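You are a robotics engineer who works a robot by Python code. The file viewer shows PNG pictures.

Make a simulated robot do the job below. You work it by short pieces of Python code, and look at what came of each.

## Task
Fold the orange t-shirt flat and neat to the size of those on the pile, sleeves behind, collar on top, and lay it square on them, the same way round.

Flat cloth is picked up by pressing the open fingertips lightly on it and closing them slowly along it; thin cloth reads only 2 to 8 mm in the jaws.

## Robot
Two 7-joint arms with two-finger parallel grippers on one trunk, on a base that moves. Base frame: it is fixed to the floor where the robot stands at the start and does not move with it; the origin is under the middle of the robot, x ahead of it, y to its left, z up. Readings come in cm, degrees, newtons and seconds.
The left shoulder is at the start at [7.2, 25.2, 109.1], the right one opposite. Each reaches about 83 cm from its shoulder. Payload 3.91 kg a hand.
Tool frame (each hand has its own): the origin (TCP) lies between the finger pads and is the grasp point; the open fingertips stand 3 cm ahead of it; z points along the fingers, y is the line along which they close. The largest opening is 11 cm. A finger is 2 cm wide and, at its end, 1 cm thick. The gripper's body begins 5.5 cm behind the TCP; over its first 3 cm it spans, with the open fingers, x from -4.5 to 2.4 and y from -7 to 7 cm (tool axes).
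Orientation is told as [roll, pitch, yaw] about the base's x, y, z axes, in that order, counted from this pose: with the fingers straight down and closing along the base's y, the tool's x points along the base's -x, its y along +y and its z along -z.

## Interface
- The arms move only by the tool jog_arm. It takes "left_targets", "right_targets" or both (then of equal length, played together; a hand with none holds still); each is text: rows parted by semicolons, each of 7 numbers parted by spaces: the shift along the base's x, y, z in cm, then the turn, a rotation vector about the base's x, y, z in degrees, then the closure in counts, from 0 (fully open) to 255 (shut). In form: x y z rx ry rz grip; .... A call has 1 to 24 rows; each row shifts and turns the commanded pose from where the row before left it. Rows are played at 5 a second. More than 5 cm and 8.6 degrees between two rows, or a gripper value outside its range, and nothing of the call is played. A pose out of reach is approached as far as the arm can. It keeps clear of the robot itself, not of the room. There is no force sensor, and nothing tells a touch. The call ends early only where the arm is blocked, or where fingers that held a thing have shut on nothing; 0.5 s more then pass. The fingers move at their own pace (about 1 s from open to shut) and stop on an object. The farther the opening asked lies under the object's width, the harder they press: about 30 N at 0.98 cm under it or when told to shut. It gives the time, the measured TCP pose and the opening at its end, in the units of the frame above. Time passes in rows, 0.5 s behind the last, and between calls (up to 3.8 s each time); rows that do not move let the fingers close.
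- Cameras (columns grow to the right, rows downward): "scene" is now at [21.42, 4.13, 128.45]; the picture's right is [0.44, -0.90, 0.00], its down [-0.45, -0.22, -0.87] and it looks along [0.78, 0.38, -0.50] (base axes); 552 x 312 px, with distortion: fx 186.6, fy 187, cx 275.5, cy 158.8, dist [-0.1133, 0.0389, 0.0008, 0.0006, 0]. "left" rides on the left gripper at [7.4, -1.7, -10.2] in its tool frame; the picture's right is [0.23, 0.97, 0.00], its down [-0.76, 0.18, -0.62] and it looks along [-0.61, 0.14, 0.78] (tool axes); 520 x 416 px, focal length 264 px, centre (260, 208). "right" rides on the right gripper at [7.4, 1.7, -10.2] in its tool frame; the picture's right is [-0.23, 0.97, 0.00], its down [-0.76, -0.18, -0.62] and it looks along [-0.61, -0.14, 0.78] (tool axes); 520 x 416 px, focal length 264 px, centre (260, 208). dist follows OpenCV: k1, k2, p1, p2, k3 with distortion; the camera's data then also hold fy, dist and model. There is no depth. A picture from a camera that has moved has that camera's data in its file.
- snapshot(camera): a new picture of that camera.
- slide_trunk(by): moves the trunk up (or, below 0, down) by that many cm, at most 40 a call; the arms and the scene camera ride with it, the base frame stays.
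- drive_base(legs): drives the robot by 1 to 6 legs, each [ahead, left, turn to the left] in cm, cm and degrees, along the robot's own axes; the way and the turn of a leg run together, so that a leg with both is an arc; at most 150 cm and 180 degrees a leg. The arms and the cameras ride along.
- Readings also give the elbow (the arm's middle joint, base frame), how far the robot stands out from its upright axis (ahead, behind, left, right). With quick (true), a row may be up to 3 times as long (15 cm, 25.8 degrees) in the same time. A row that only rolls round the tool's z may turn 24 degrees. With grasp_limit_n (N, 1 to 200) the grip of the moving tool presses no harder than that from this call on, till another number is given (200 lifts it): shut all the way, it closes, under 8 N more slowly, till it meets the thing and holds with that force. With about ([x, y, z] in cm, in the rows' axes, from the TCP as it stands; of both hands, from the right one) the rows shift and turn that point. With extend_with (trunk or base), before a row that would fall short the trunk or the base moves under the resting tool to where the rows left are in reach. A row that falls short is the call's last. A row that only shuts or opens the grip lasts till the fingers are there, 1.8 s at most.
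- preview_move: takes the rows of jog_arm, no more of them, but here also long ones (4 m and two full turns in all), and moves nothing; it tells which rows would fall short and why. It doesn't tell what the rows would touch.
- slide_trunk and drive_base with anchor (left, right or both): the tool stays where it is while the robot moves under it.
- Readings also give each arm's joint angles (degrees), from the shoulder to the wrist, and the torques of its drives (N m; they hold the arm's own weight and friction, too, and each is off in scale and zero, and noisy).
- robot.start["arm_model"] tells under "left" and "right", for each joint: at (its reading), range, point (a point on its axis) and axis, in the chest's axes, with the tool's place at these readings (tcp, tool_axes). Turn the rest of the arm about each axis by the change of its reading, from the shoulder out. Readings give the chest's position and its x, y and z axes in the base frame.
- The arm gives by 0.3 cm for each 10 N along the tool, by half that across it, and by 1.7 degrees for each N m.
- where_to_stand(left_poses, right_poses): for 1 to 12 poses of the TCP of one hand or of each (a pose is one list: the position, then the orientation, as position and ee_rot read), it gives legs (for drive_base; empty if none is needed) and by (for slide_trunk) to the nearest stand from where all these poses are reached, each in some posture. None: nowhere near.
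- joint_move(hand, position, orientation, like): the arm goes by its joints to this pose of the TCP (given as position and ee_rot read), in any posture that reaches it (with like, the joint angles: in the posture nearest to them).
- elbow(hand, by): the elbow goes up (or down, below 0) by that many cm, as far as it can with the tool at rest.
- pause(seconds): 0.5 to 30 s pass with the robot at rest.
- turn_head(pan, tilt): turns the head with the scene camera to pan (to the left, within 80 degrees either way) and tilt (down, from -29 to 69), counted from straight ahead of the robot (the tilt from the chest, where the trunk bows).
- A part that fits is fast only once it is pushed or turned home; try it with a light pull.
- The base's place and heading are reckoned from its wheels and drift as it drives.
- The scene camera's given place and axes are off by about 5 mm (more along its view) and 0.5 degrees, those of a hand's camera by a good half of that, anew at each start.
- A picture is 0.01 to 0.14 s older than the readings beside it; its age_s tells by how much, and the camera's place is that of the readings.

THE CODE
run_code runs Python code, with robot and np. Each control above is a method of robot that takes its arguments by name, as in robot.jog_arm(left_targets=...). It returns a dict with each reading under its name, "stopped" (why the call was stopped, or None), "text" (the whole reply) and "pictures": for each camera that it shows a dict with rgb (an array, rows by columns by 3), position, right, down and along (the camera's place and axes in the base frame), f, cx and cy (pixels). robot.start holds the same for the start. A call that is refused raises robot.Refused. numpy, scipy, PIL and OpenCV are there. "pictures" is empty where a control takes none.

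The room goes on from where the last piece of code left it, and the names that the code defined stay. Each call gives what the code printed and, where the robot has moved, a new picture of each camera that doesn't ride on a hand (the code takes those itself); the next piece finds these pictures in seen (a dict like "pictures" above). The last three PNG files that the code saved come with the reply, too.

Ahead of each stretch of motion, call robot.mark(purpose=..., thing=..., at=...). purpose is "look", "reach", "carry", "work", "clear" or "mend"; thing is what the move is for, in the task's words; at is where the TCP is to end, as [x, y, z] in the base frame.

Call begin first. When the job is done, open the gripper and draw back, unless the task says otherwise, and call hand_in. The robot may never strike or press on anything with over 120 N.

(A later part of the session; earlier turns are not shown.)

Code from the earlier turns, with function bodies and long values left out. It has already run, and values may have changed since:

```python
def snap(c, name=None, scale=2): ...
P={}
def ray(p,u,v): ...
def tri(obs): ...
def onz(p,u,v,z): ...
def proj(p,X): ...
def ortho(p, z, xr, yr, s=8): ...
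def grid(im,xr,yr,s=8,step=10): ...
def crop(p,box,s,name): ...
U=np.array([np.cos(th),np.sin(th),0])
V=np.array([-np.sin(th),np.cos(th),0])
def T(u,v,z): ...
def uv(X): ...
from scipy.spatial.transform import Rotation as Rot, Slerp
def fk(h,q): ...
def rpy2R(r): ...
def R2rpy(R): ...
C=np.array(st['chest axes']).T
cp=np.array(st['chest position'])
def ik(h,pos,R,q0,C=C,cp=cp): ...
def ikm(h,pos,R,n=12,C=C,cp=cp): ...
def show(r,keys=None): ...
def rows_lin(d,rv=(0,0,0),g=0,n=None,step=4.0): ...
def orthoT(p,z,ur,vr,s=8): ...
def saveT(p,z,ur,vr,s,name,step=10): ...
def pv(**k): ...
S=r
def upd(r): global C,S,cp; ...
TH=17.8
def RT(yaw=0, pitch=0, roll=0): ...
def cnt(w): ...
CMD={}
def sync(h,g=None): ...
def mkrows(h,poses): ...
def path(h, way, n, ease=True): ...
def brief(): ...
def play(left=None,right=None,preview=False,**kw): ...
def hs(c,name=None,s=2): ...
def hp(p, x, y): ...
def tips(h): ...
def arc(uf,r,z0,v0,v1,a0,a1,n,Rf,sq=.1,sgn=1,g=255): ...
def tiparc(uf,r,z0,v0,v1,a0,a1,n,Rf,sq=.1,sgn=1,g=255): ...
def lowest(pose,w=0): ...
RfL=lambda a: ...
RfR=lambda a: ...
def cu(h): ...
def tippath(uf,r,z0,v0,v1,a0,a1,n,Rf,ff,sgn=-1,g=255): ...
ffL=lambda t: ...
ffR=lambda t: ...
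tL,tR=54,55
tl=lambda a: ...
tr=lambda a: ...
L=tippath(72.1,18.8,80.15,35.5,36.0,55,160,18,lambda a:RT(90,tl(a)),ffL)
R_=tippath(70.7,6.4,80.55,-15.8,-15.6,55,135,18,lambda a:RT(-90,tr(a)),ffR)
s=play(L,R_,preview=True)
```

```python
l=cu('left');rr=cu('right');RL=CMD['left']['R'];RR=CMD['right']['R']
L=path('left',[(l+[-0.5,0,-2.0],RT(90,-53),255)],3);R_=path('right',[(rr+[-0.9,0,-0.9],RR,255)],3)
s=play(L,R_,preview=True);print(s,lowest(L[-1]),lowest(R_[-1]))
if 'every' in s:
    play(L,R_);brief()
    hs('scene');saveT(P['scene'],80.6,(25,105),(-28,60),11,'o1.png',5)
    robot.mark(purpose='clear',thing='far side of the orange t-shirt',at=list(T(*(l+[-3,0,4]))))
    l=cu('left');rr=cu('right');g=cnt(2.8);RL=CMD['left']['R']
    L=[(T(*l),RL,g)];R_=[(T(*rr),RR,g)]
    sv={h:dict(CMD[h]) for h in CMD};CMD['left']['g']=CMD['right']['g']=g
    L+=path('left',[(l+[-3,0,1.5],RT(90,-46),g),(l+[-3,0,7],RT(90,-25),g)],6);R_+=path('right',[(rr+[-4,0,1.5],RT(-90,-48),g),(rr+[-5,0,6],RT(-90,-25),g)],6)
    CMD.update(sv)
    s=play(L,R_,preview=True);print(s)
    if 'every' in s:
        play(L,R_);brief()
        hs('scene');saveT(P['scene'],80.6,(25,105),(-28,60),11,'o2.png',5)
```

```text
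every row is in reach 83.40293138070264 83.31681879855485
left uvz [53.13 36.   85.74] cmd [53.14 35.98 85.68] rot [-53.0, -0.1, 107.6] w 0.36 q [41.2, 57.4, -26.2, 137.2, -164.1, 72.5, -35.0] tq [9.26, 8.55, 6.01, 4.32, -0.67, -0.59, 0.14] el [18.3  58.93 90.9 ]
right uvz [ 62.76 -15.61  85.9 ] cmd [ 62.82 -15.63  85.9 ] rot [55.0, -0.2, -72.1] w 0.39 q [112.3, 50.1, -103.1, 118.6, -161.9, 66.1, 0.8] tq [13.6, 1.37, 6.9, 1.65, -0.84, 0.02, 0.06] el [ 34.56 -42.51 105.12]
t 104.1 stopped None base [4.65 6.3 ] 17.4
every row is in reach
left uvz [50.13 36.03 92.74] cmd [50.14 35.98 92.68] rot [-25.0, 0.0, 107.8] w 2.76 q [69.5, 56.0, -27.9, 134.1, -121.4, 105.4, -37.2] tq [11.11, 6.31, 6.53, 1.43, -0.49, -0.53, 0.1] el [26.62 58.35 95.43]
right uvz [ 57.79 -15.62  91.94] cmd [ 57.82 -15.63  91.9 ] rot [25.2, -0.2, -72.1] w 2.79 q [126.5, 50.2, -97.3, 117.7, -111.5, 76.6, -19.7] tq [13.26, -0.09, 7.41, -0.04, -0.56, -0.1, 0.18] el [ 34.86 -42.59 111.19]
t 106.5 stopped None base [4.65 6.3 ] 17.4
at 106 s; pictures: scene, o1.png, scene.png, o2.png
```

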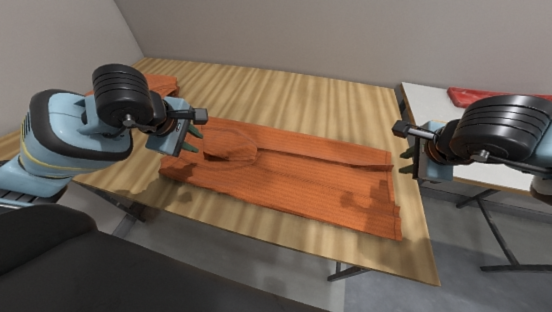

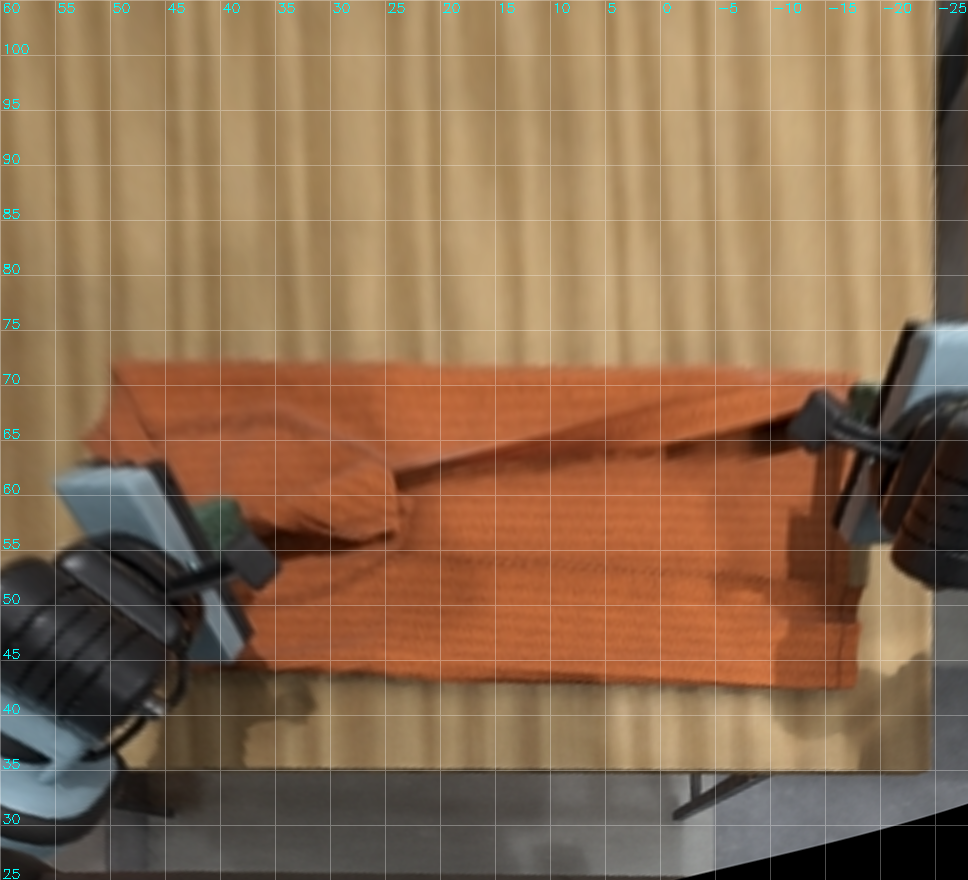

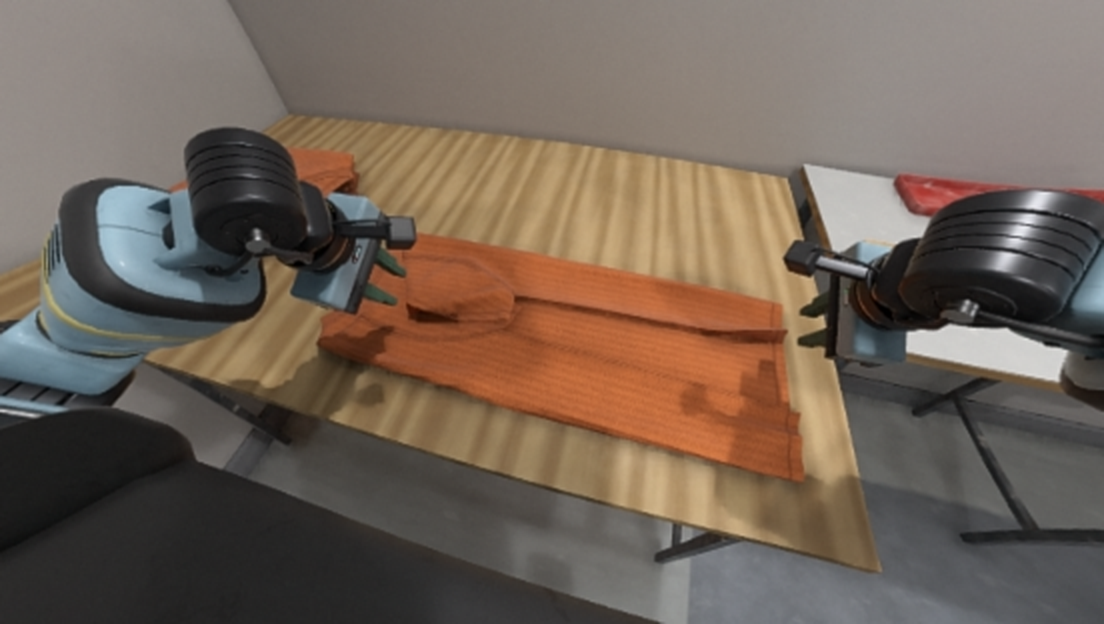

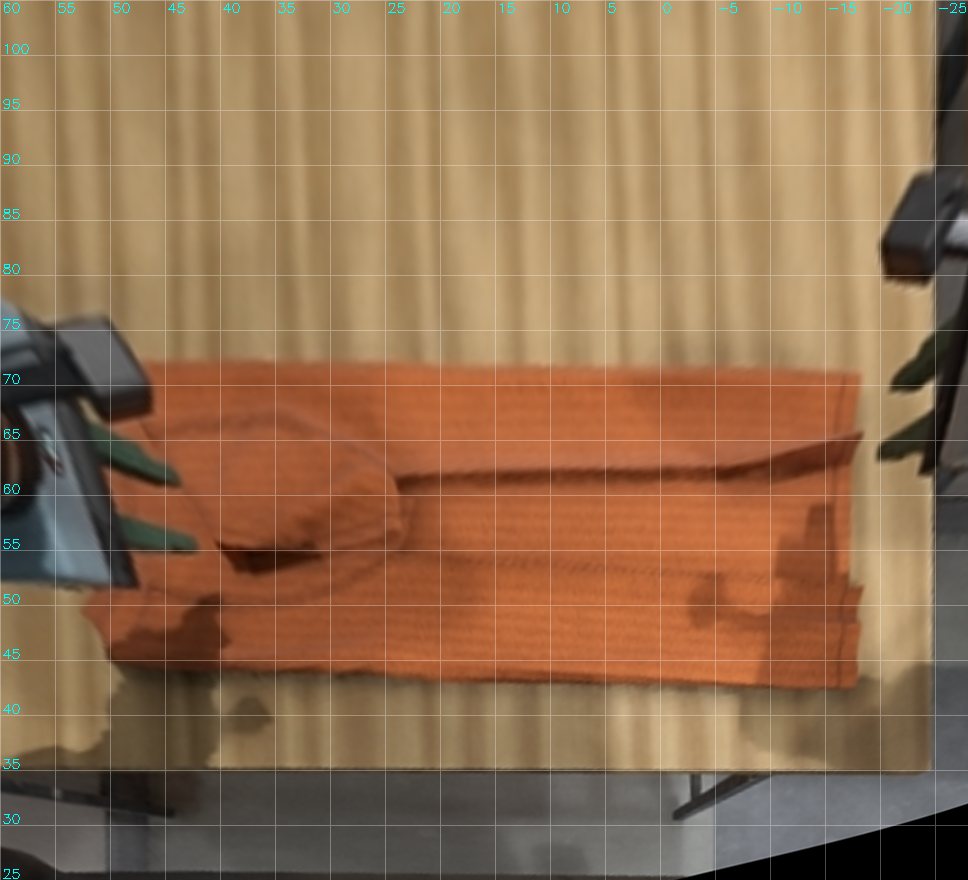

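```python
PL13=hs('left');PR13=hs('right');crop(P['scene'],(185,110,285,180),11,'c1.png')
```

```text
at 106 s; pictures: left.png, right.png, c1.png
```

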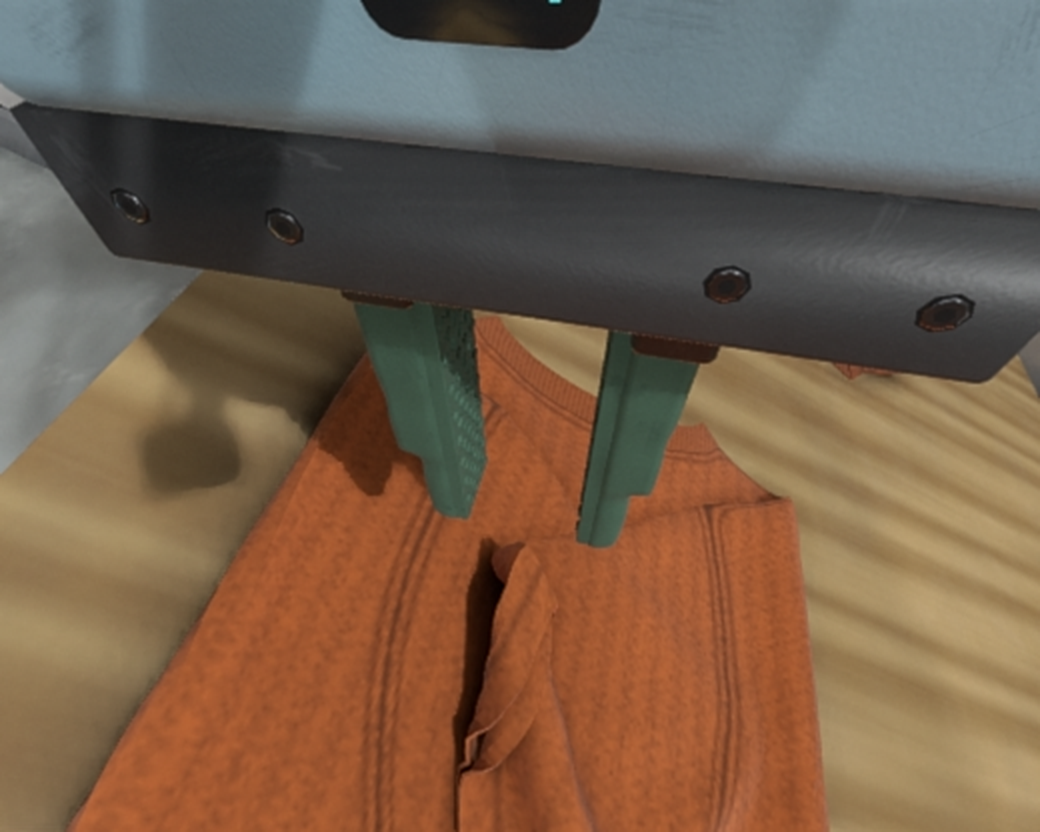

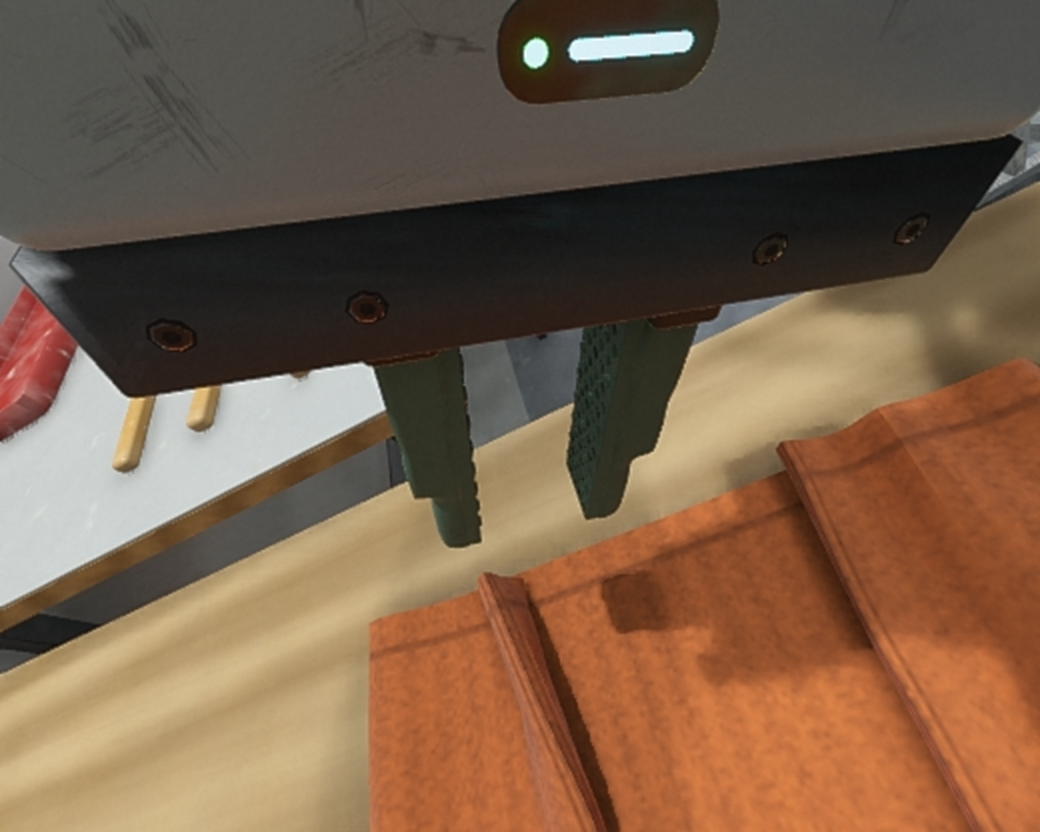

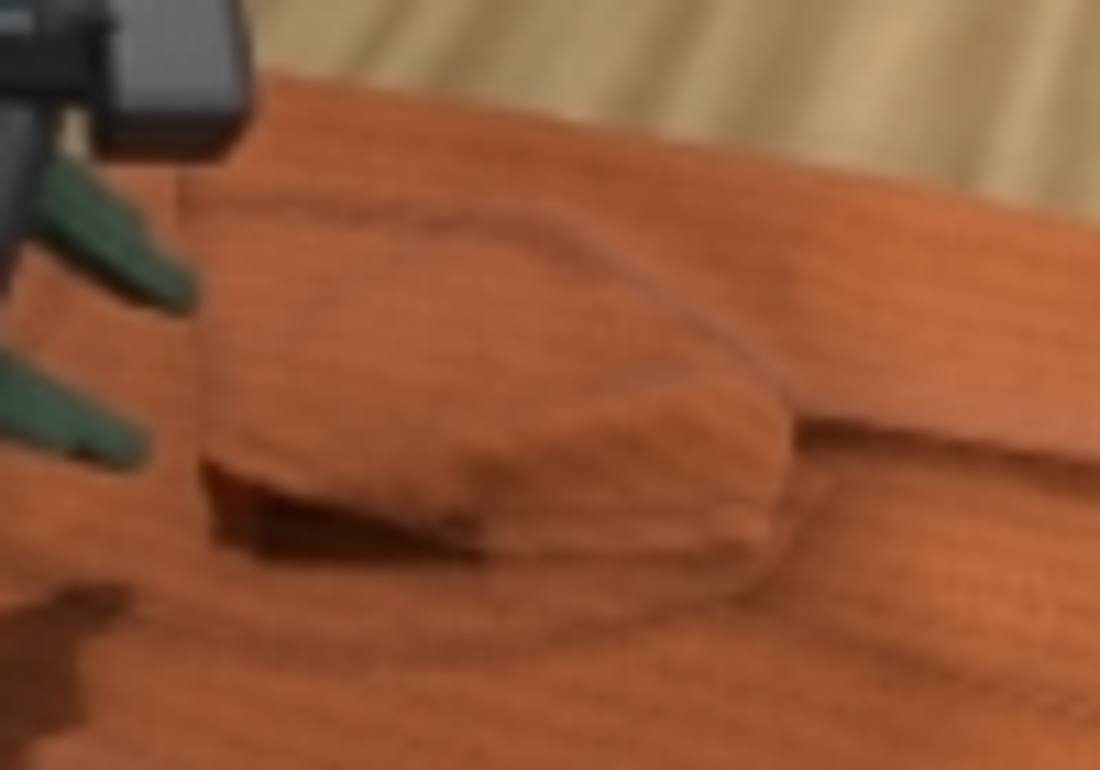

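```python
saveT(PL13,81.5,(42,76),(20,56),26,'c1.png',2)
saveT(PR13,81.0,(40,76),(-22,4),26,'c2.png',2)
print(uv(onz(PL13,*hp(PL13,553,608),82)),uv(onz(PL13,*hp(PL13,492,560),81.3)),uv(onz(PL13,*hp(PL13,462,770),81.3)))
x,e=tri([(PR13,*hp(PR13,484,573)),(P['scene'],393,165.5)]);print(uv(x),e)
```

```text
[56.61 36.33 82.  ] [53.64 37.57 81.3 ] [54.64 29.94 81.3 ]
[ 63.6  -17.04  82.52] [0.08, 0.08]
at 106 s; pictures: c1.png, c2.png
```

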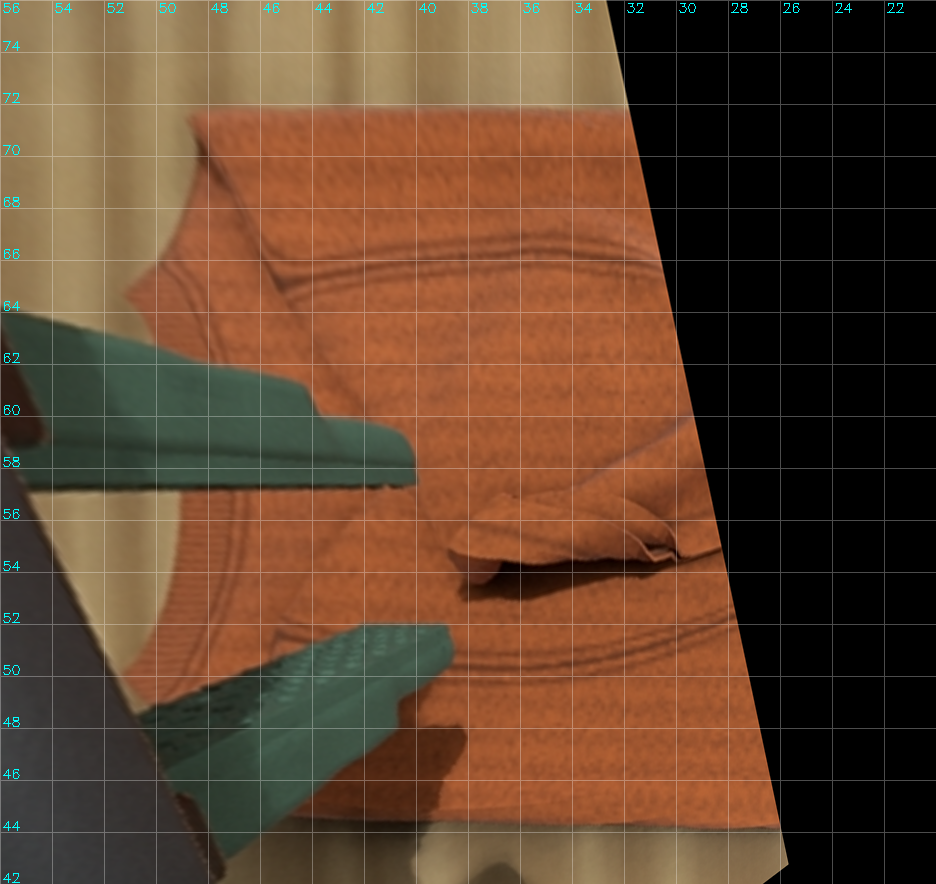

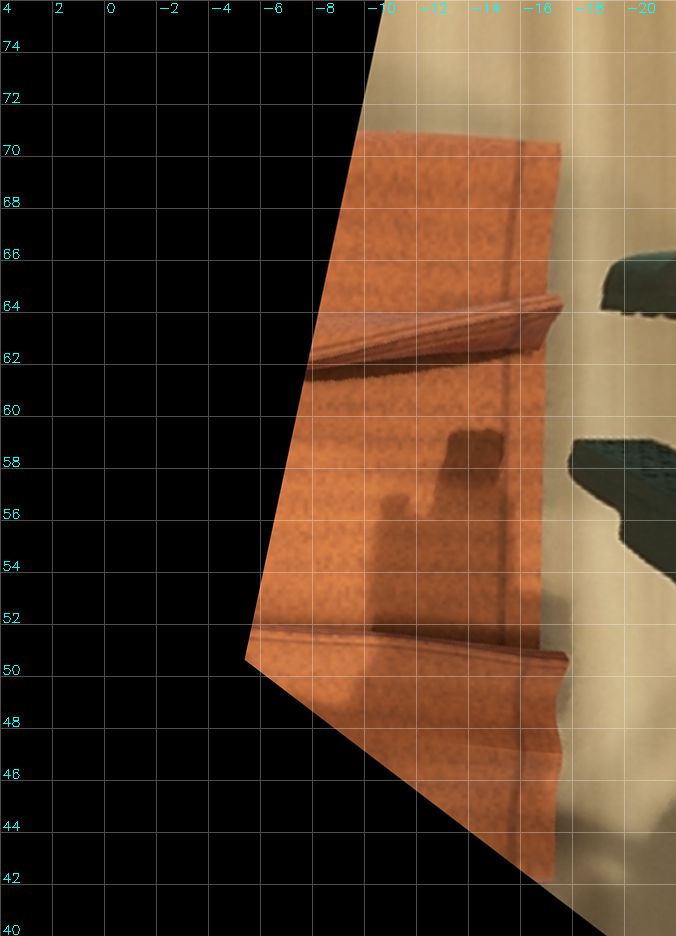

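```python
def chain(h,segs):
    sv=dict(CMD[h]);out=[]
    for way,n,e in segs:
        out+=path(h,way,n,e);CMD[h]=dict(p=out[-1][0],R=out[-1][1],g=out[-1][2])
    CMD[h]=sv;return out
robot.mark(purpose='mend',thing='curled far sleeve tip and hem corner',at=list(T(47.5,36,84.1)))
g=cnt(0.9)
L=chain('left',[([((60,36,87.5),RT(90),g),((60.5,36,84.1),RT(90),g)],8,True),([((47.5,35.6,84.05),RT(90),g)],11,False),([((46.5,35.6,85),RT(90),g),((48,35,90),RT(90),g)],4,False)])
R_=chain('right',[([((67.5,-14.8,87.5),RT(-90),g),((67.8,-14.8,84.1),RT(-90),g)],8,True),([((59,-14.8,84.05),RT(-90),g)],11,False),([((58.5,-14.8,85),RT(-90),g),((60,-14.5,90),RT(-90),g)],4,False)])
s=play(L,R_,preview=True);print(s)
if 'every' in s:
    play(L,R_);brief()
    hs('left');hs('right');hs('scene');saveT(P['scene'],80.8,(25,85),(-28,60),12,'scene.png',5)
```

```text
every row is in reach
left uvz [47.97 34.94 90.  ] cmd [48. 35. 90.] rot [0.1, 0.0, 107.9] w 0.87 q [93.2, 59.3, -57.6, 122.1, -97.1, 104.3, -31.3] tq [14.16, 4.48, 7.37, 1.1, 0.05, -0.25, 0.09] el [ 29.82  58.9  101.8 ]
right uvz [ 59.96 -14.6   89.99] cmd [ 60.  -14.5  90. ] rot [-0.1, 0.2, -71.9] w 0.9 q [124.3, 38.7, -95.8, 92.4, -86.9, 86.4, -37.2] tq [16.87, 0.73, 7.21, -0.68, -0.05, 0.09, 0.09] el [ 39.14 -37.36 110.67]
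t 111.5 stopped None base [4.65 6.3 ] 17.4
at 111 s; pictures: scene, left.png, right.png, scene.png
```

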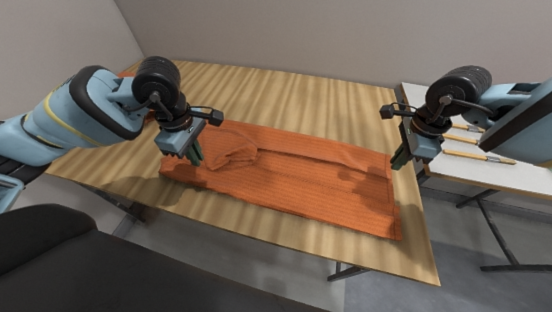

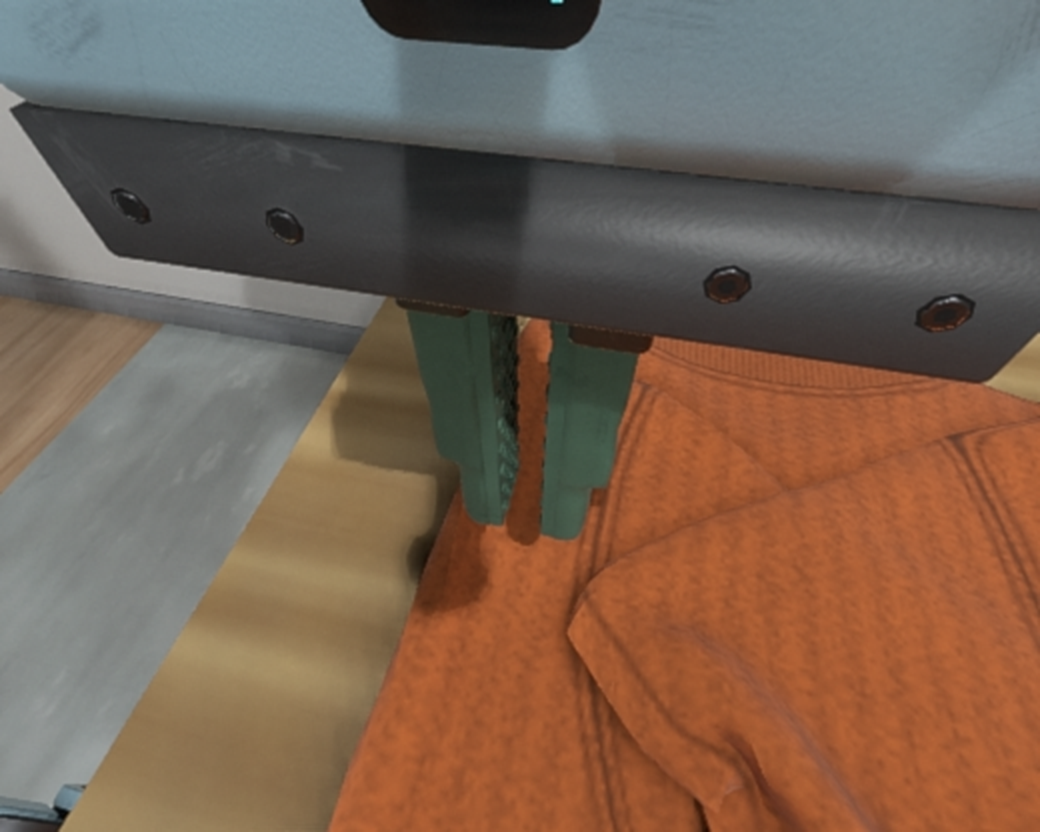

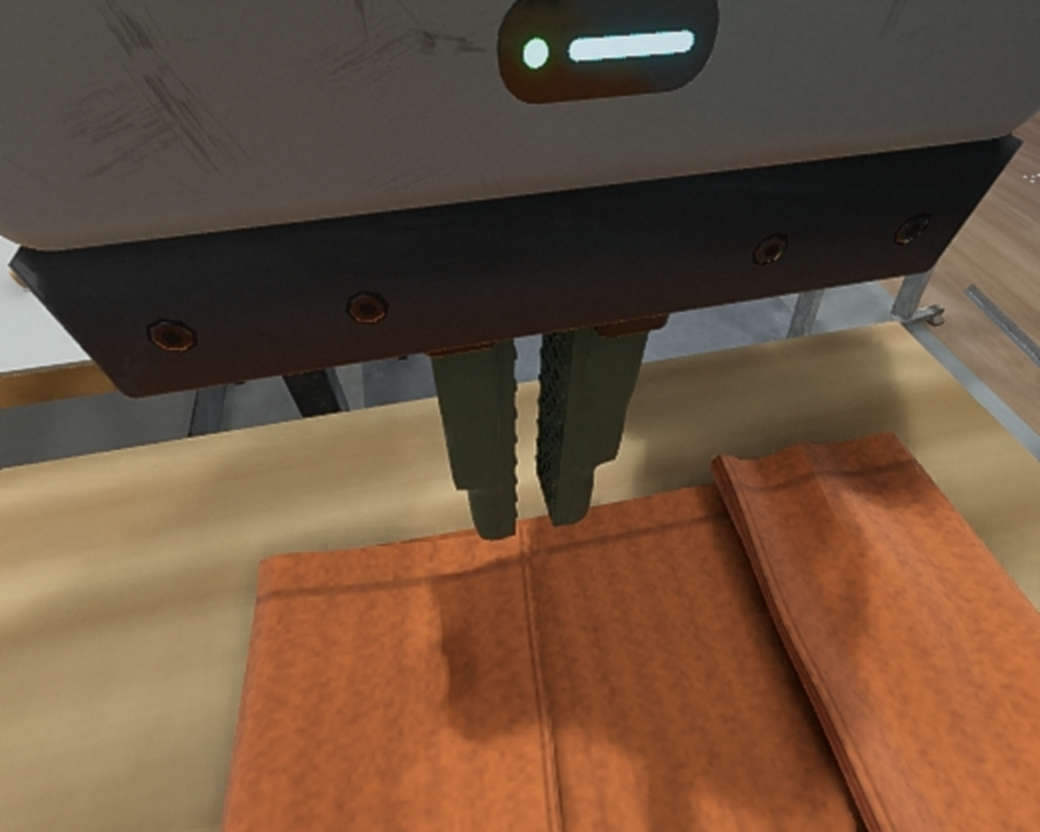

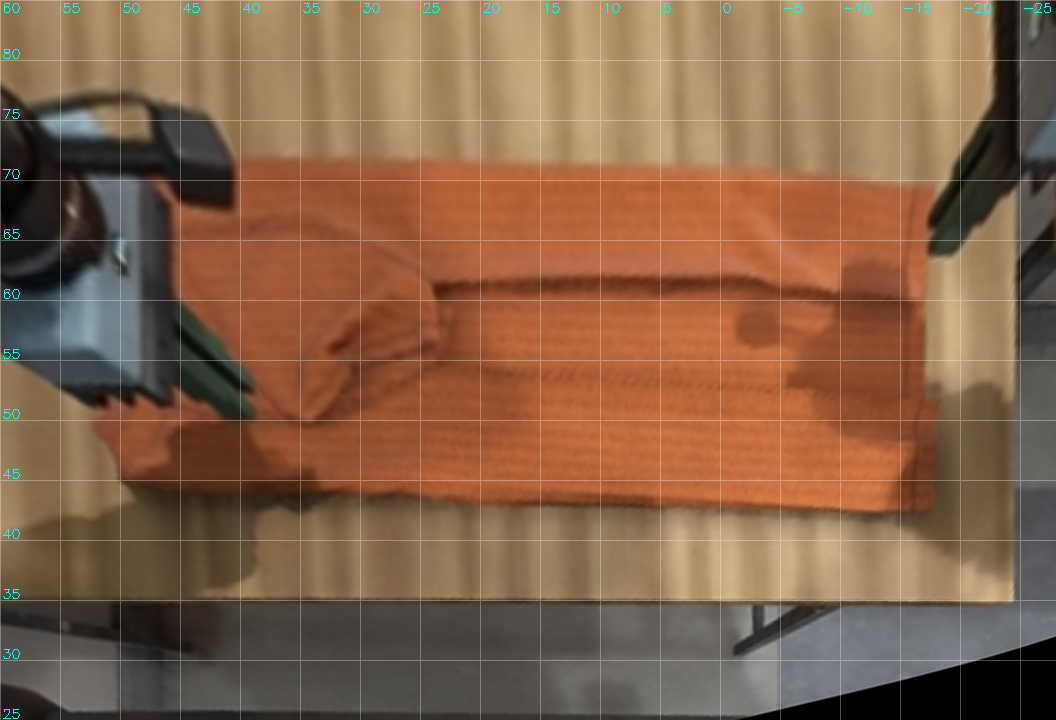

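```python
PL14=P['left'];PS14=P['scene']
crop(P['scene'],(190,115,290,185),11,'c1.png')
saveT(PL14,81.2,(42,70),(22,48),36,'c2.png',2)
```

```text
at 111 s; pictures: c1.png, c2.png
```

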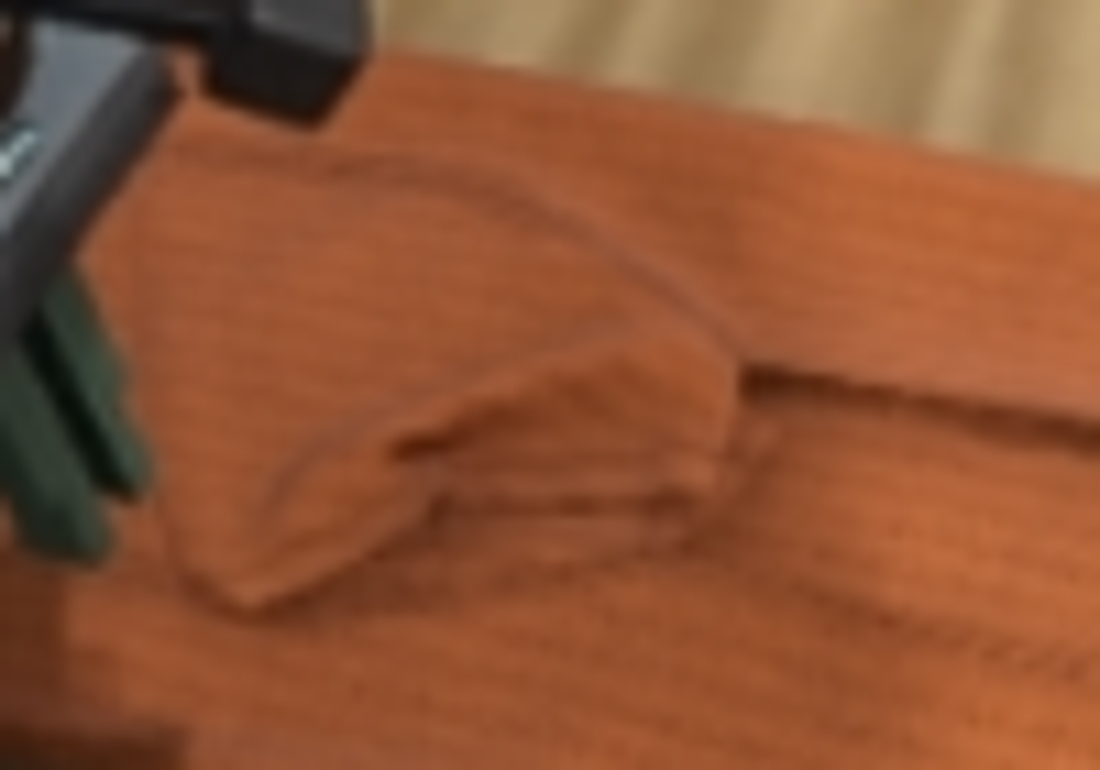

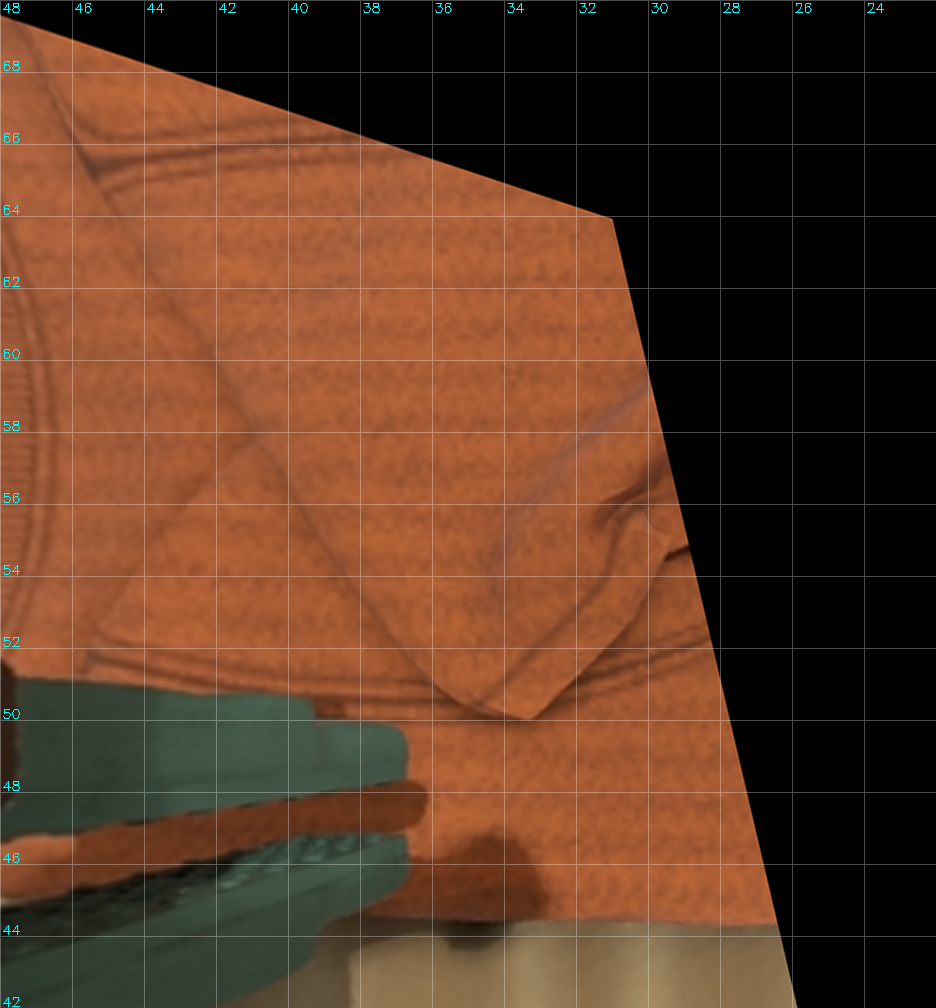

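```python
def stand(bu,bv,hd,h=0):
    a=np.radians(TH+hd);Rz=Rot.from_euler('z',a).as_matrix()
    pit=np.interp(h,[0,14],[30.4,12.0]);x=np.interp(h,[0,14],[5.3,.2]);z=np.interp(h,[0,14],[110.1,124.6])
    return Rz@Rot.from_euler('y',pit,degrees=True).as_matrix(), bu*U+bv*V+Rz@np.array([x,0,z])
def tp(u,v,z,R): return (u*U+v*V+np.array([0,0,z])-3*R[:,2],R)
def run(h,q,seq):
    q=np.array(q,float)
    for nm,st_,(p,R) in seq:
        C_,cp_=stand(*st_);q,e=ik(h,p,R,q,C_,cp_);pts=fk(h,q)[2]@C_.T+cp_
        print(h[0],nm.ljust(7),q.round(0),'e',e,'el',uv(pts[3]).round(0),'wr',uv(pts[5]).round(0),'d',np.linalg.norm(pts[5]-pts[1]).round(0))
A=(10,2,20);B=(10,30,25);E=(15,64,48)
def seq(u0,u1,u2,yaw,ti,ti2):
    return [('hem',A,tp(u0,-13,80.3,RT(yaw,ti))),('up',A,tp(u0,2,96,RT(yaw,ti,-20))),('apex',A,tp(u0,13,107,RT(yaw,ti,-30))),('apexB',B,tp(u0,13,107,RT(yaw,ti,-30))),
     ('down',B,tp(u0+.5,30,96,RT(yaw,ti,-50))),('end',B,tp(u0+1,42,85,RT(yaw,ti,-55))),('fold',B,tp(u1,18,81,RT(yaw,ti2))),('lift',B,tp(u1,35,100,RT(yaw,ti2))),('hang',B,tp(u1,50,119,RT(yaw,ti2))),
     ('hangE',E,tp(u2,58,118,RT(yaw,ti2))),('mid',E,tp(u2,85,104,RT(yaw,ti2,-10))),('lay',E,tp(u2,101,88,RT(yaw,ti2,-10)))]
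print(RT(0,0,-30)[:,2]@V)
run('left',[100,30,-80,90,-90,90,-130],seq(48,47.5,64.5,0,-10,-25))
run('left',[100,30,-80,90,90,-90,50],seq(48,47.5,64.5,0,-10,-25))
run('right',[124,39,-96,92,-87,86,60],seq(65.5,67.5,84.5,180,-20,-35))
```

```text
-0.5
l hem     [ 101.  -23.  -90.   86. -119.   91.  -93.] e 4.5 el [39. 23. 99.] wr [ 43.  -8. 102.] d 51.0
l up      [ 107.   -0.  -65.  111. -104.   97.  -94.] e 0.0 el [ 40.  36. 102.] wr [ 44.   9. 116.] d 41.0
l apex    [ 109.   14.  -45.  114.  -87.  101. -102.] e 0.0 el [ 36.  45. 105.] wr [ 44.  24. 126.] d 40.0
l apexB   [140. -23. -74.  81. -80.  69. -94.] e 0.0 el [ 37.  53. 120.] wr [ 44.  24. 126.] d 53.0
l down    [ 112.   15.  -81.  114.  -90.   49. -104.] e 0.0 el [ 33.  75. 105.] wr [ 45.  47. 110.] d 40.0
l end     [  94.   33.  -79.  111.  -80.   47. -137.] e 0.0 el [23. 81. 96.] wr [45. 60. 97.] d 41.0
l fold    [  90.  -23.  -90.   96. -144.  100.  -96.] e 3.53 el [35. 52. 94.] wr [ 38.  22. 100.] d 47.0
l lift    [ 114.   -8.  -66.  114. -113.  115.  -96.] e 0.0 el [ 38.  63. 107.] wr [ 38.  35. 120.] d 40.0
l hang    [ 139.   14.  -54.  103.  -86.  115. -114.] e 0.0 el [ 31.  74. 121.] wr [ 38.  50. 139.] d 45.0
l hangE   [ 170.  -23.  -82.   70.  -64.   66. -128.] e 11.15 el [ 25.  90. 132.] wr [ 47.  67. 135.] d 56.0
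l mid     [ 146.  -11.  -96.   69.  -67.   63. -146.] e 0.0 el [ 27. 102. 123.] wr [ 55.  89. 124.] d 56.0
l lay     [ 128.    1. -105.   65.  -73.   53. -165.] e 0.0 el [ 25. 109. 112.] wr [ 55. 104. 108.] d 57.0
l hem     [101. -23. -90.  86.  61. -91.  87.] e 4.49 el [39. 23. 99.] wr [ 43.  -8. 102.] d 51.0
l up      [107.  -0. -65. 111.  76. -97.  86.] e 0.0 el [ 40.  37. 102.] wr [ 44.   9. 116.] d 41.0
l apex    [ 109.   14.  -45.  114.   93. -101.   78.] e 0.0 el [ 36.  45. 105.] wr [ 44.  24. 126.] d 40.0
l apexB   [140. -23. -74.  81. 100. -69.  86.] e 0.0 el [ 37.  53. 120.] wr [ 44.  24. 126.] d 53.0
l down    [112.  15. -81. 114.  90. -49.  76.] e 0.0 el [ 33.  75. 105.] wr [ 45.  47. 110.] d 40.0
l end     [ 94.  33. -79. 111. 100. -47.  43.] e 0.0 el [23. 81. 96.] wr [45. 60. 97.] d 41.0
l fold    [  90.  -23.  -90.   96.   36. -100.   84.] e 3.53 el [35. 52. 94.] wr [ 38.  22. 100.] d 47.0
l lift    [ 114.   -8.  -66.  114.   67. -115.   84.] e 0.0 el [ 38.  63. 107.] wr [ 38.  35. 120.] d 40.0
l hang    [ 139.   14.  -54.  103.   94. -115.   66.] e 0.0 el [ 31.  74. 121.] wr [ 38.  50. 139.] d 44.0
l hangE   [170. -23. -82.  70. 116. -66.  52.] e 11.14 el [ 25.  90. 132.] wr [ 46.  67. 135.] d 56.0
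l mid     [146. -11. -96.  69. 113. -63.  34.] e 0.0 el [ 27. 102. 123.] wr [ 55.  88. 124.] d 56.0
l lay     [ 128.    1. -105.   65.  107.  -53.   15.] e 0.0 el [ 25. 109. 112.] wr [ 55. 104. 108.] d 57.0
r hem     [ 116.   68. -101.  126. -121.   76.   84.] e 0.0 el [ 50. -42. 107.] wr [ 58. -13. 101.] d 34.0
r up      [134.  29. -95. 105. -98. 109.  89.] e 0.0 el [ 58. -22. 116.] wr [ 58.   9. 115.] d 44.0
r apex    [ 148.    1. -103.   70.  -85.  115.   74.] e 0.0 el [ 53.  -7. 124.] wr [ 58.  23. 125.] d 56.0
r apexB   [ 168.   56. -117.  120.  -87.  115.   72.] e 0.0 el [ 52.  -7. 124.] wr [ 58.  23. 125.] d 37.0
r down    [ 144.   15. -121.   95.  -86.  115.   84.] e 0.0 el [ 57.  17. 121.] wr [ 58.  46. 109.] d 48.0
r end     [ 124.  -11. -126.   55.  -92.  113.   73.] e 0.0 el [ 53.  32. 110.] wr [59. 59. 97.] d 60.0
r fold    [ 129.   68. -122.  134. -141.   76.  103.] e 0.0 el [ 53. -11. 110.] wr [55. 18. 99.] d 31.0
r lift    [ 145.   38. -102.  118. -106.   92.  102.] e 0.0 el [ 58.   4. 120.] wr [ 55.  35. 118.] d 38.0
r hang    [155.   7. -92.  69. -94. 102.  82.] e 0.0 el [ 53.  21. 128.] wr [ 55.  50. 137.] d 56.0
r hangE   [ 170.   80.  -96.  106. -106.  115.   60.] e 1.06 el [ 66.  35. 116.] wr [ 72.  58. 135.] d 43.0
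r mid     [ 143.   42. -102.   87. -110.  103.   83.] e 0.0 el [ 70.  57. 119.] wr [ 72.  88. 122.] d 51.0
r lay     [ 122.   11. -105.   43. -114.   85.   80.] e 0.0 el [ 63.  75. 110.] wr [ 72. 104. 106.] d 62.0
at 111 s; pictures: none, as the robot has not moved
```

```python
def seq2(u0,yaw,ti,A,B):
    return [('hem',A,tp(u0,-13,80.3,RT(yaw,ti))),('up',A,tp(u0,-2,92,RT(yaw,ti,-15))),('up2',A,tp(u0,7,102,RT(yaw,ti,-30))),('up2B',B,tp(u0,28,102,RT(yaw,ti,-30))),
     ('down',B,tp(u0+.5,36,94,RT(yaw,ti,-45))),('end',B,tp(u0+1,42,85,RT(yaw,ti,-50)))]
for A,B in [((10,-10,12),(10,33,20)),((10,-14,20),(10,28,28))]:
    print(A,B)
    run('left',[100,30,-80,90,-90,90,-130],seq2(48,0,-10,A,B))
    run('right',[124,39,-96,92,-87,86,60],seq2(65.5,180,-20,A,B))
```

```text
(10, -10, 12) (10, 33, 20)
l hem     [ 103.   -4.  -88.  104. -116.   97.  -87.] e 0.0 el [44. 18. 99.] wr [ 44. -13. 102.] d 44.0
l up      [ 106.   22.  -68.  125. -102.   96.  -93.] e 0.0 el [ 40.  32. 102.] wr [ 44.   4. 113.] d 35.0
l up2     [ 104.   40.  -46.  126.  -82.   92. -106.] e 0.0 el [ 33.  41. 103.] wr [ 44.  18. 121.] d 35.0
l up2B    [114.  -3. -64. 107. -98.  87. -91.] e 0.0 el [ 41.  66. 107.] wr [ 44.  39. 121.] d 43.0
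l down    [  94.   18.  -62.  120. -102.   72. -104.] e 0.0 el [33. 76. 96.] wr [ 45.  51. 109.] d 37.0
l end     [  80.   30.  -62.  117.  -99.   62. -124.] e 0.0 el [25. 81. 91.] wr [45. 59. 99.] d 39.0
r hem     [ 116.   34.  -99.  109. -117.   80.   92.] e 0.0 el [ 54. -43. 107.] wr [ 58. -13. 101.] d 42.0
r up      [ 128.    7.  -94.   85. -103.  101.   85.] e 0.0 el [ 55. -27. 113.] wr [ 58.   3. 112.] d 51.0
r up2     [ 135.  -23.  -93.   39. -105.  115.   61.] e 0.51 el [ 47. -12. 116.] wr [ 58.  17. 120.] d 62.0
r up2B    [ 145.   31. -102.  106.  -91.  115.   82.] e 0.0 el [ 56.   8. 121.] wr [ 58.  38. 120.] d 44.0
r down    [ 137.    8. -113.   85.  -92.  115.   81.] e 0.0 el [ 56.  21. 118.] wr [ 58.  51. 109.] d 51.0
r end     [ 124.   -8. -120.   61.  -97.  112.   75.] e 0.0 el [ 53.  30. 110.] wr [59. 58. 98.] d 58.0
(10, -14, 20) (10, 28, 28)
l hem     [ 103.   -5.  -89.  103. -116.   96.  -94.] e 0.0 el [ 40.  17. 100.] wr [ 44. -13. 102.] d 45.0
l up      [ 106.   20.  -68.  120. -100.   94. -103.] e 0.0 el [ 35.  31. 102.] wr [ 44.   4. 113.] d 37.0
l up2     [ 105.   35.  -49.  117.  -80.   93. -117.] e 0.0 el [ 28.  38. 104.] wr [ 44.  18. 121.] d 38.0
l up2B    [ 114.   -4.  -64.  104.  -94.   86. -100.] e 0.0 el [ 36.  65. 107.] wr [ 44.  39. 121.] d 44.0
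l down    [  94.   16.  -61.  113.  -95.   74. -116.] e 0.0 el [28. 73. 96.] wr [ 45.  51. 109.] d 40.0
l end     [  81.   25.  -60.  108.  -92.   68. -136.] e 0.0 el [21. 76. 90.] wr [45. 59. 99.] d 42.0
r hem     [ 116.   39.  -99.  113. -118.   82.   98.] e 0.0 el [ 58. -43. 107.] wr [ 58. -13. 101.] d 40.0
r up      [ 127.   12.  -94.   87. -102.  104.   90.] e 0.0 el [ 58. -27. 113.] wr [ 58.   3. 112.] d 51.0
r up2     [ 136.  -21.  -99.   34. -100.  115.   62.] e 0.0 el [ 47. -12. 117.] wr [ 58.  17. 120.] d 63.0
r up2B    [ 148.   33. -105.  106.  -86.  115.   88.] e 0.0 el [ 59.   8. 122.] wr [ 58.  38. 120.] d 43.0
r down    [ 138.   10. -116.   84.  -88.  115.   85.] e 0.0 el [ 58.  21. 118.] wr [ 58.  51. 109.] d 52.0
r end     [ 125.   -6. -122.   59.  -93.  112.   77.] e 0.0 el [ 54.  30. 110.] wr [59. 58. 98.] d 59.0
at 111 s; pictures: none, as the robot has not moved
```

```python
def seq3(u0,yaw,ti,A,M,B):
    return [('hem',A,tp(u0,-13,80.3,RT(yaw,0))),('up',A,tp(u0,-3,91,RT(yaw,ti/2,-8))),('up2',A,tp(u0,5,101,RT(yaw,ti,-15))),('up2M',M,tp(u0,25,101,RT(yaw,ti,-15))),('up2B',B,tp(u0,25,101,RT(yaw,ti,-15))),
     ('down',B,tp(u0+.5,35,94,RT(yaw,ti,-40))),('end',B,tp(u0+1,42,85,RT(yaw,ti,-52)))]
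for A,M,B in [((12,-6,12),(12,14,12),(14,33,20))]:
    run('left',[100,30,-80,90,-90,90,-130],seq3(48,0,-5,A,M,B))
    run('right',[124,39,-96,92,-87,86,60],seq3(65,180,-15,A,M,B))
```

```text
l hem     [ 104.  -10.  -88.   94. -106.   96.  -89.] e 0.0 el [ 46.  18. 100.] wr [ 48. -13. 102.] d 48.0
l up      [109.   9. -74. 116. -96. 100. -88.] e 0.0 el [ 45.  29. 104.] wr [ 47.   0. 113.] d 39.0
l up2     [114.  24. -58. 122. -83. 103. -93.] e 0.0 el [ 42.  37. 107.] wr [ 46.  11. 122.] d 36.0
l up2M    [114.  24. -58. 122. -83. 103. -93.] e 0.0 el [ 42.  57. 107.] wr [ 46.  31. 122.] d 36.0
l up2B    [122. -15. -68.  99. -92.  96. -86.] e 0.0 el [ 45.  59. 111.] wr [ 46.  31. 122.] d 46.0
l down    [ 96.  16. -64. 123. -99.  78. -99.] e 0.0 el [38. 75. 97.] wr [ 47.  49. 111.] d 36.0
l end     [  77.   33.  -61.  121.  -94.   63. -126.] e 0.0 el [28. 82. 90.] wr [47. 59. 98.] d 37.0
r hem     [118.  39. -99. 103. -94.  80.  77.] e 0.0 el [ 55. -42. 108.] wr [ 65. -13. 102.] d 44.0
r up      [130.  19. -96.  94. -89.  94.  86.] e 0.0 el [ 57. -30. 114.] wr [ 62.   0. 113.] d 48.0
r up2     [140.   0. -94.  75. -87. 105.  82.] e 0.0 el [ 54. -20. 120.] wr [ 59.  10. 121.] d 54.0
r up2M    [140.   0. -94.  75. -87. 105.  82.] e 0.0 el [ 54.   0. 120.] wr [ 59.  30. 121.] d 54.0
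r up2B    [144.  45. -94. 119. -84. 108.  90.] e 0.0 el [ 59.  -0. 119.] wr [ 59.  30. 122.] d 38.0
r down    [ 137.   12. -109.   94.  -85.  115.   91.] e 0.0 el [ 61.  19. 118.] wr [ 60.  49. 110.] d 48.0
r end     [ 126.  -10. -121.   64.  -88.  115.   81.] e 0.0 el [ 57.  31. 110.] wr [60. 59. 98.] d 57.0
at 111 s; pictures: none, as the robot has not moved
```

```python
robot.mark(purpose='mend',thing='ridge in the far cuff',at=list(T(52,25.5,84)))
g=cnt(3.5)
L=chain('left',[([((61,33,87.5),RT(40),g),((62,32.8,84.1),RT(37),g)],9,True),([((52,25.8,84.0),RT(37),g)],10,False),([((51,24.5,85),RT(33),g),((49,20,92),RT(15),cnt(4.8))],5,False)])
R_=path('right',[((57,-14.5,92),RT(-180),cnt(4.8))],24)
s=play(L,R_,preview=True);print(s)
if 'every' in s:
    play(L,R_);brief()
    hs('scene');saveT(P['scene'],80.8,(25,85),(-28,60),12,'o1.png',5)
```

```text
every row is in reach
left uvz [48.95 19.92 91.96] cmd [49. 20. 92.] rot [0.1, -0.2, 33.0] w 4.83 q [111.7, 36.5, -76.2, 116.4, -92.7, 100.9, -85.7] tq [16.35, 0.86, 8.12, 0.55, -0.07, -0.26, 0.09] el [ 40.29  48.93 105.41]
right uvz [ 56.97 -14.62  92.  ] cmd [ 57.  -14.5  92. ] rot [-0.1, 0.1, -162.0] w 4.89 q [128.2, 42.0, -97.0, 100.4, -84.7, 87.1, 57.4] tq [14.82, 0.32, 6.95, -0.83, -0.17, -0.07, 0.05] el [ 37.93 -38.96 112.19]
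t 116.8 stopped None base [4.65 6.3 ] 17.4
at 117 s; pictures: scene, scene.png, o1.png
```

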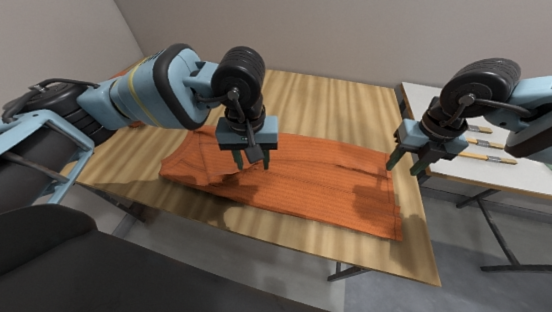

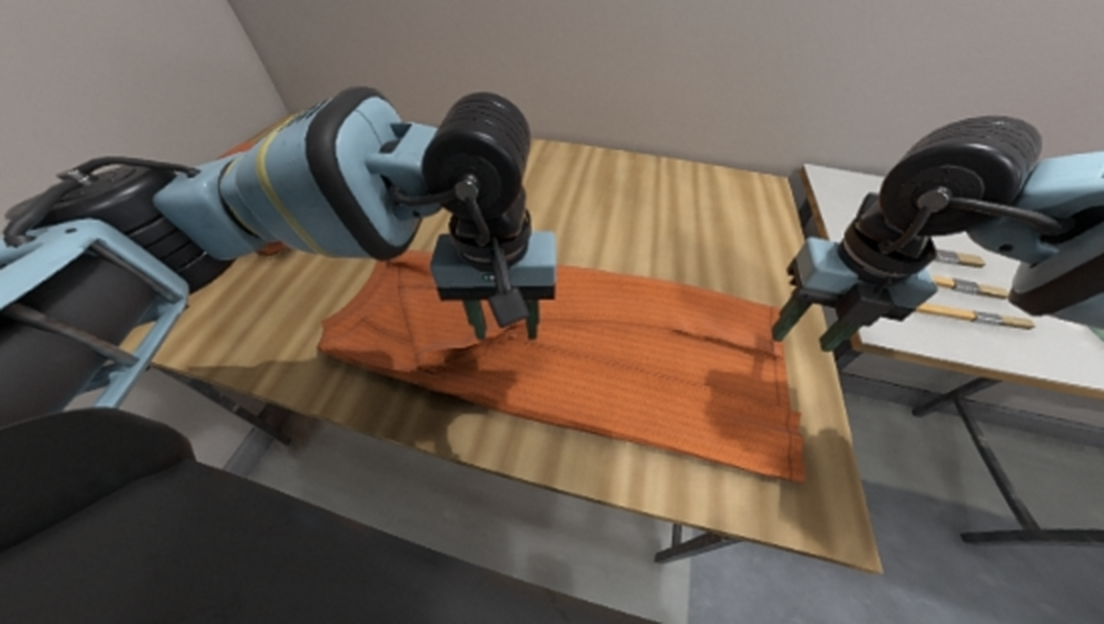

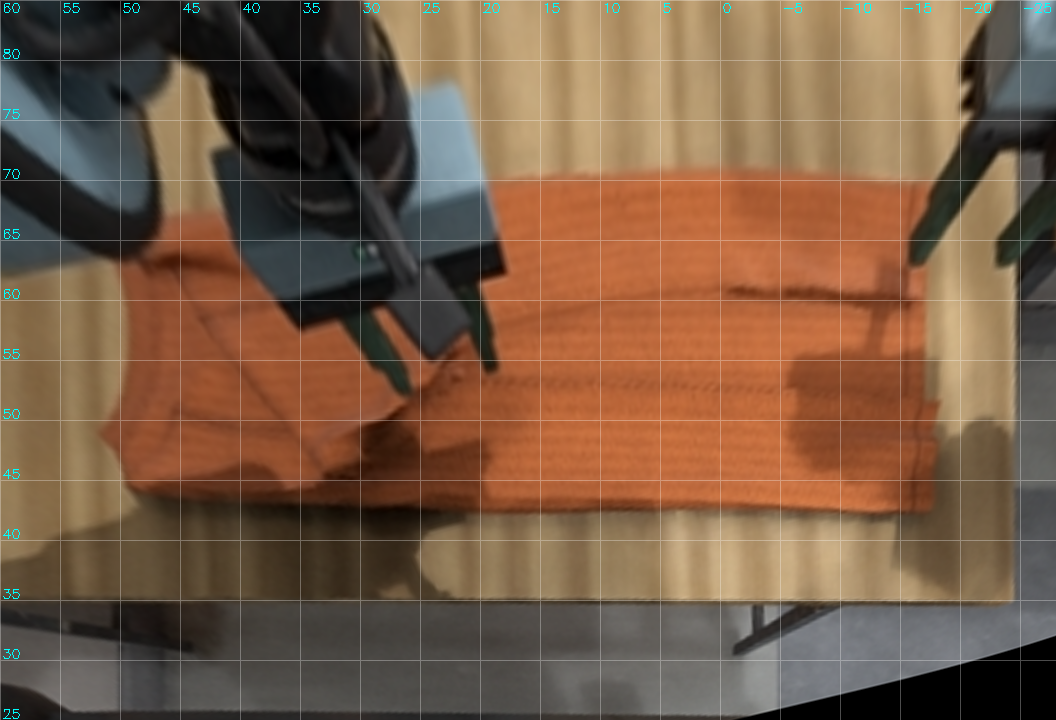

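```python
hs('left','l0.png')
robot.mark(purpose='mend',thing='far fold at the shoulder',at=list(T(60,40,95)))
L=path('left',[((60,40,96),RT(45),cnt(6))],8)
s=play(L,None,preview=True);print(s)
if 'every' in s:
    play(L,None);brief()
    PL15=hs('left');PS15=hs('scene');saveT(P['scene'],80.8,(25,85),(-28,60),12,'scene.png',5)
```

```text
every row is in reach
left uvz [59.95 39.91 96.03] cmd [60. 40. 96.] rot [0.3, 0.1, 62.7] w 6.03 q [114.5, 52.0, -70.9, 90.9, -93.5, 104.6, -96.9] tq [18.33, 0.65, 7.77, 0.99, -0.13, -0.21, 0.13] el [ 34.76  55.95 107.6 ]
right uvz [ 56.96 -14.64  91.96] cmd [ 57.  -14.5  92. ] rot [-0.1, 0.1, -162.0] w 4.89 q [128.2, 42.0, -97.0, 100.4, -84.7, 87.0, 57.3] tq [15.48, -0.47, 7.18, -0.37, -0.12, 0.01, 0.17] el [ 37.93 -38.96 112.19]
t 119.0 stopped None base [4.65 6.3 ] 17.4
at 119 s; pictures: scene, l0.png, left.png, scene.png
```

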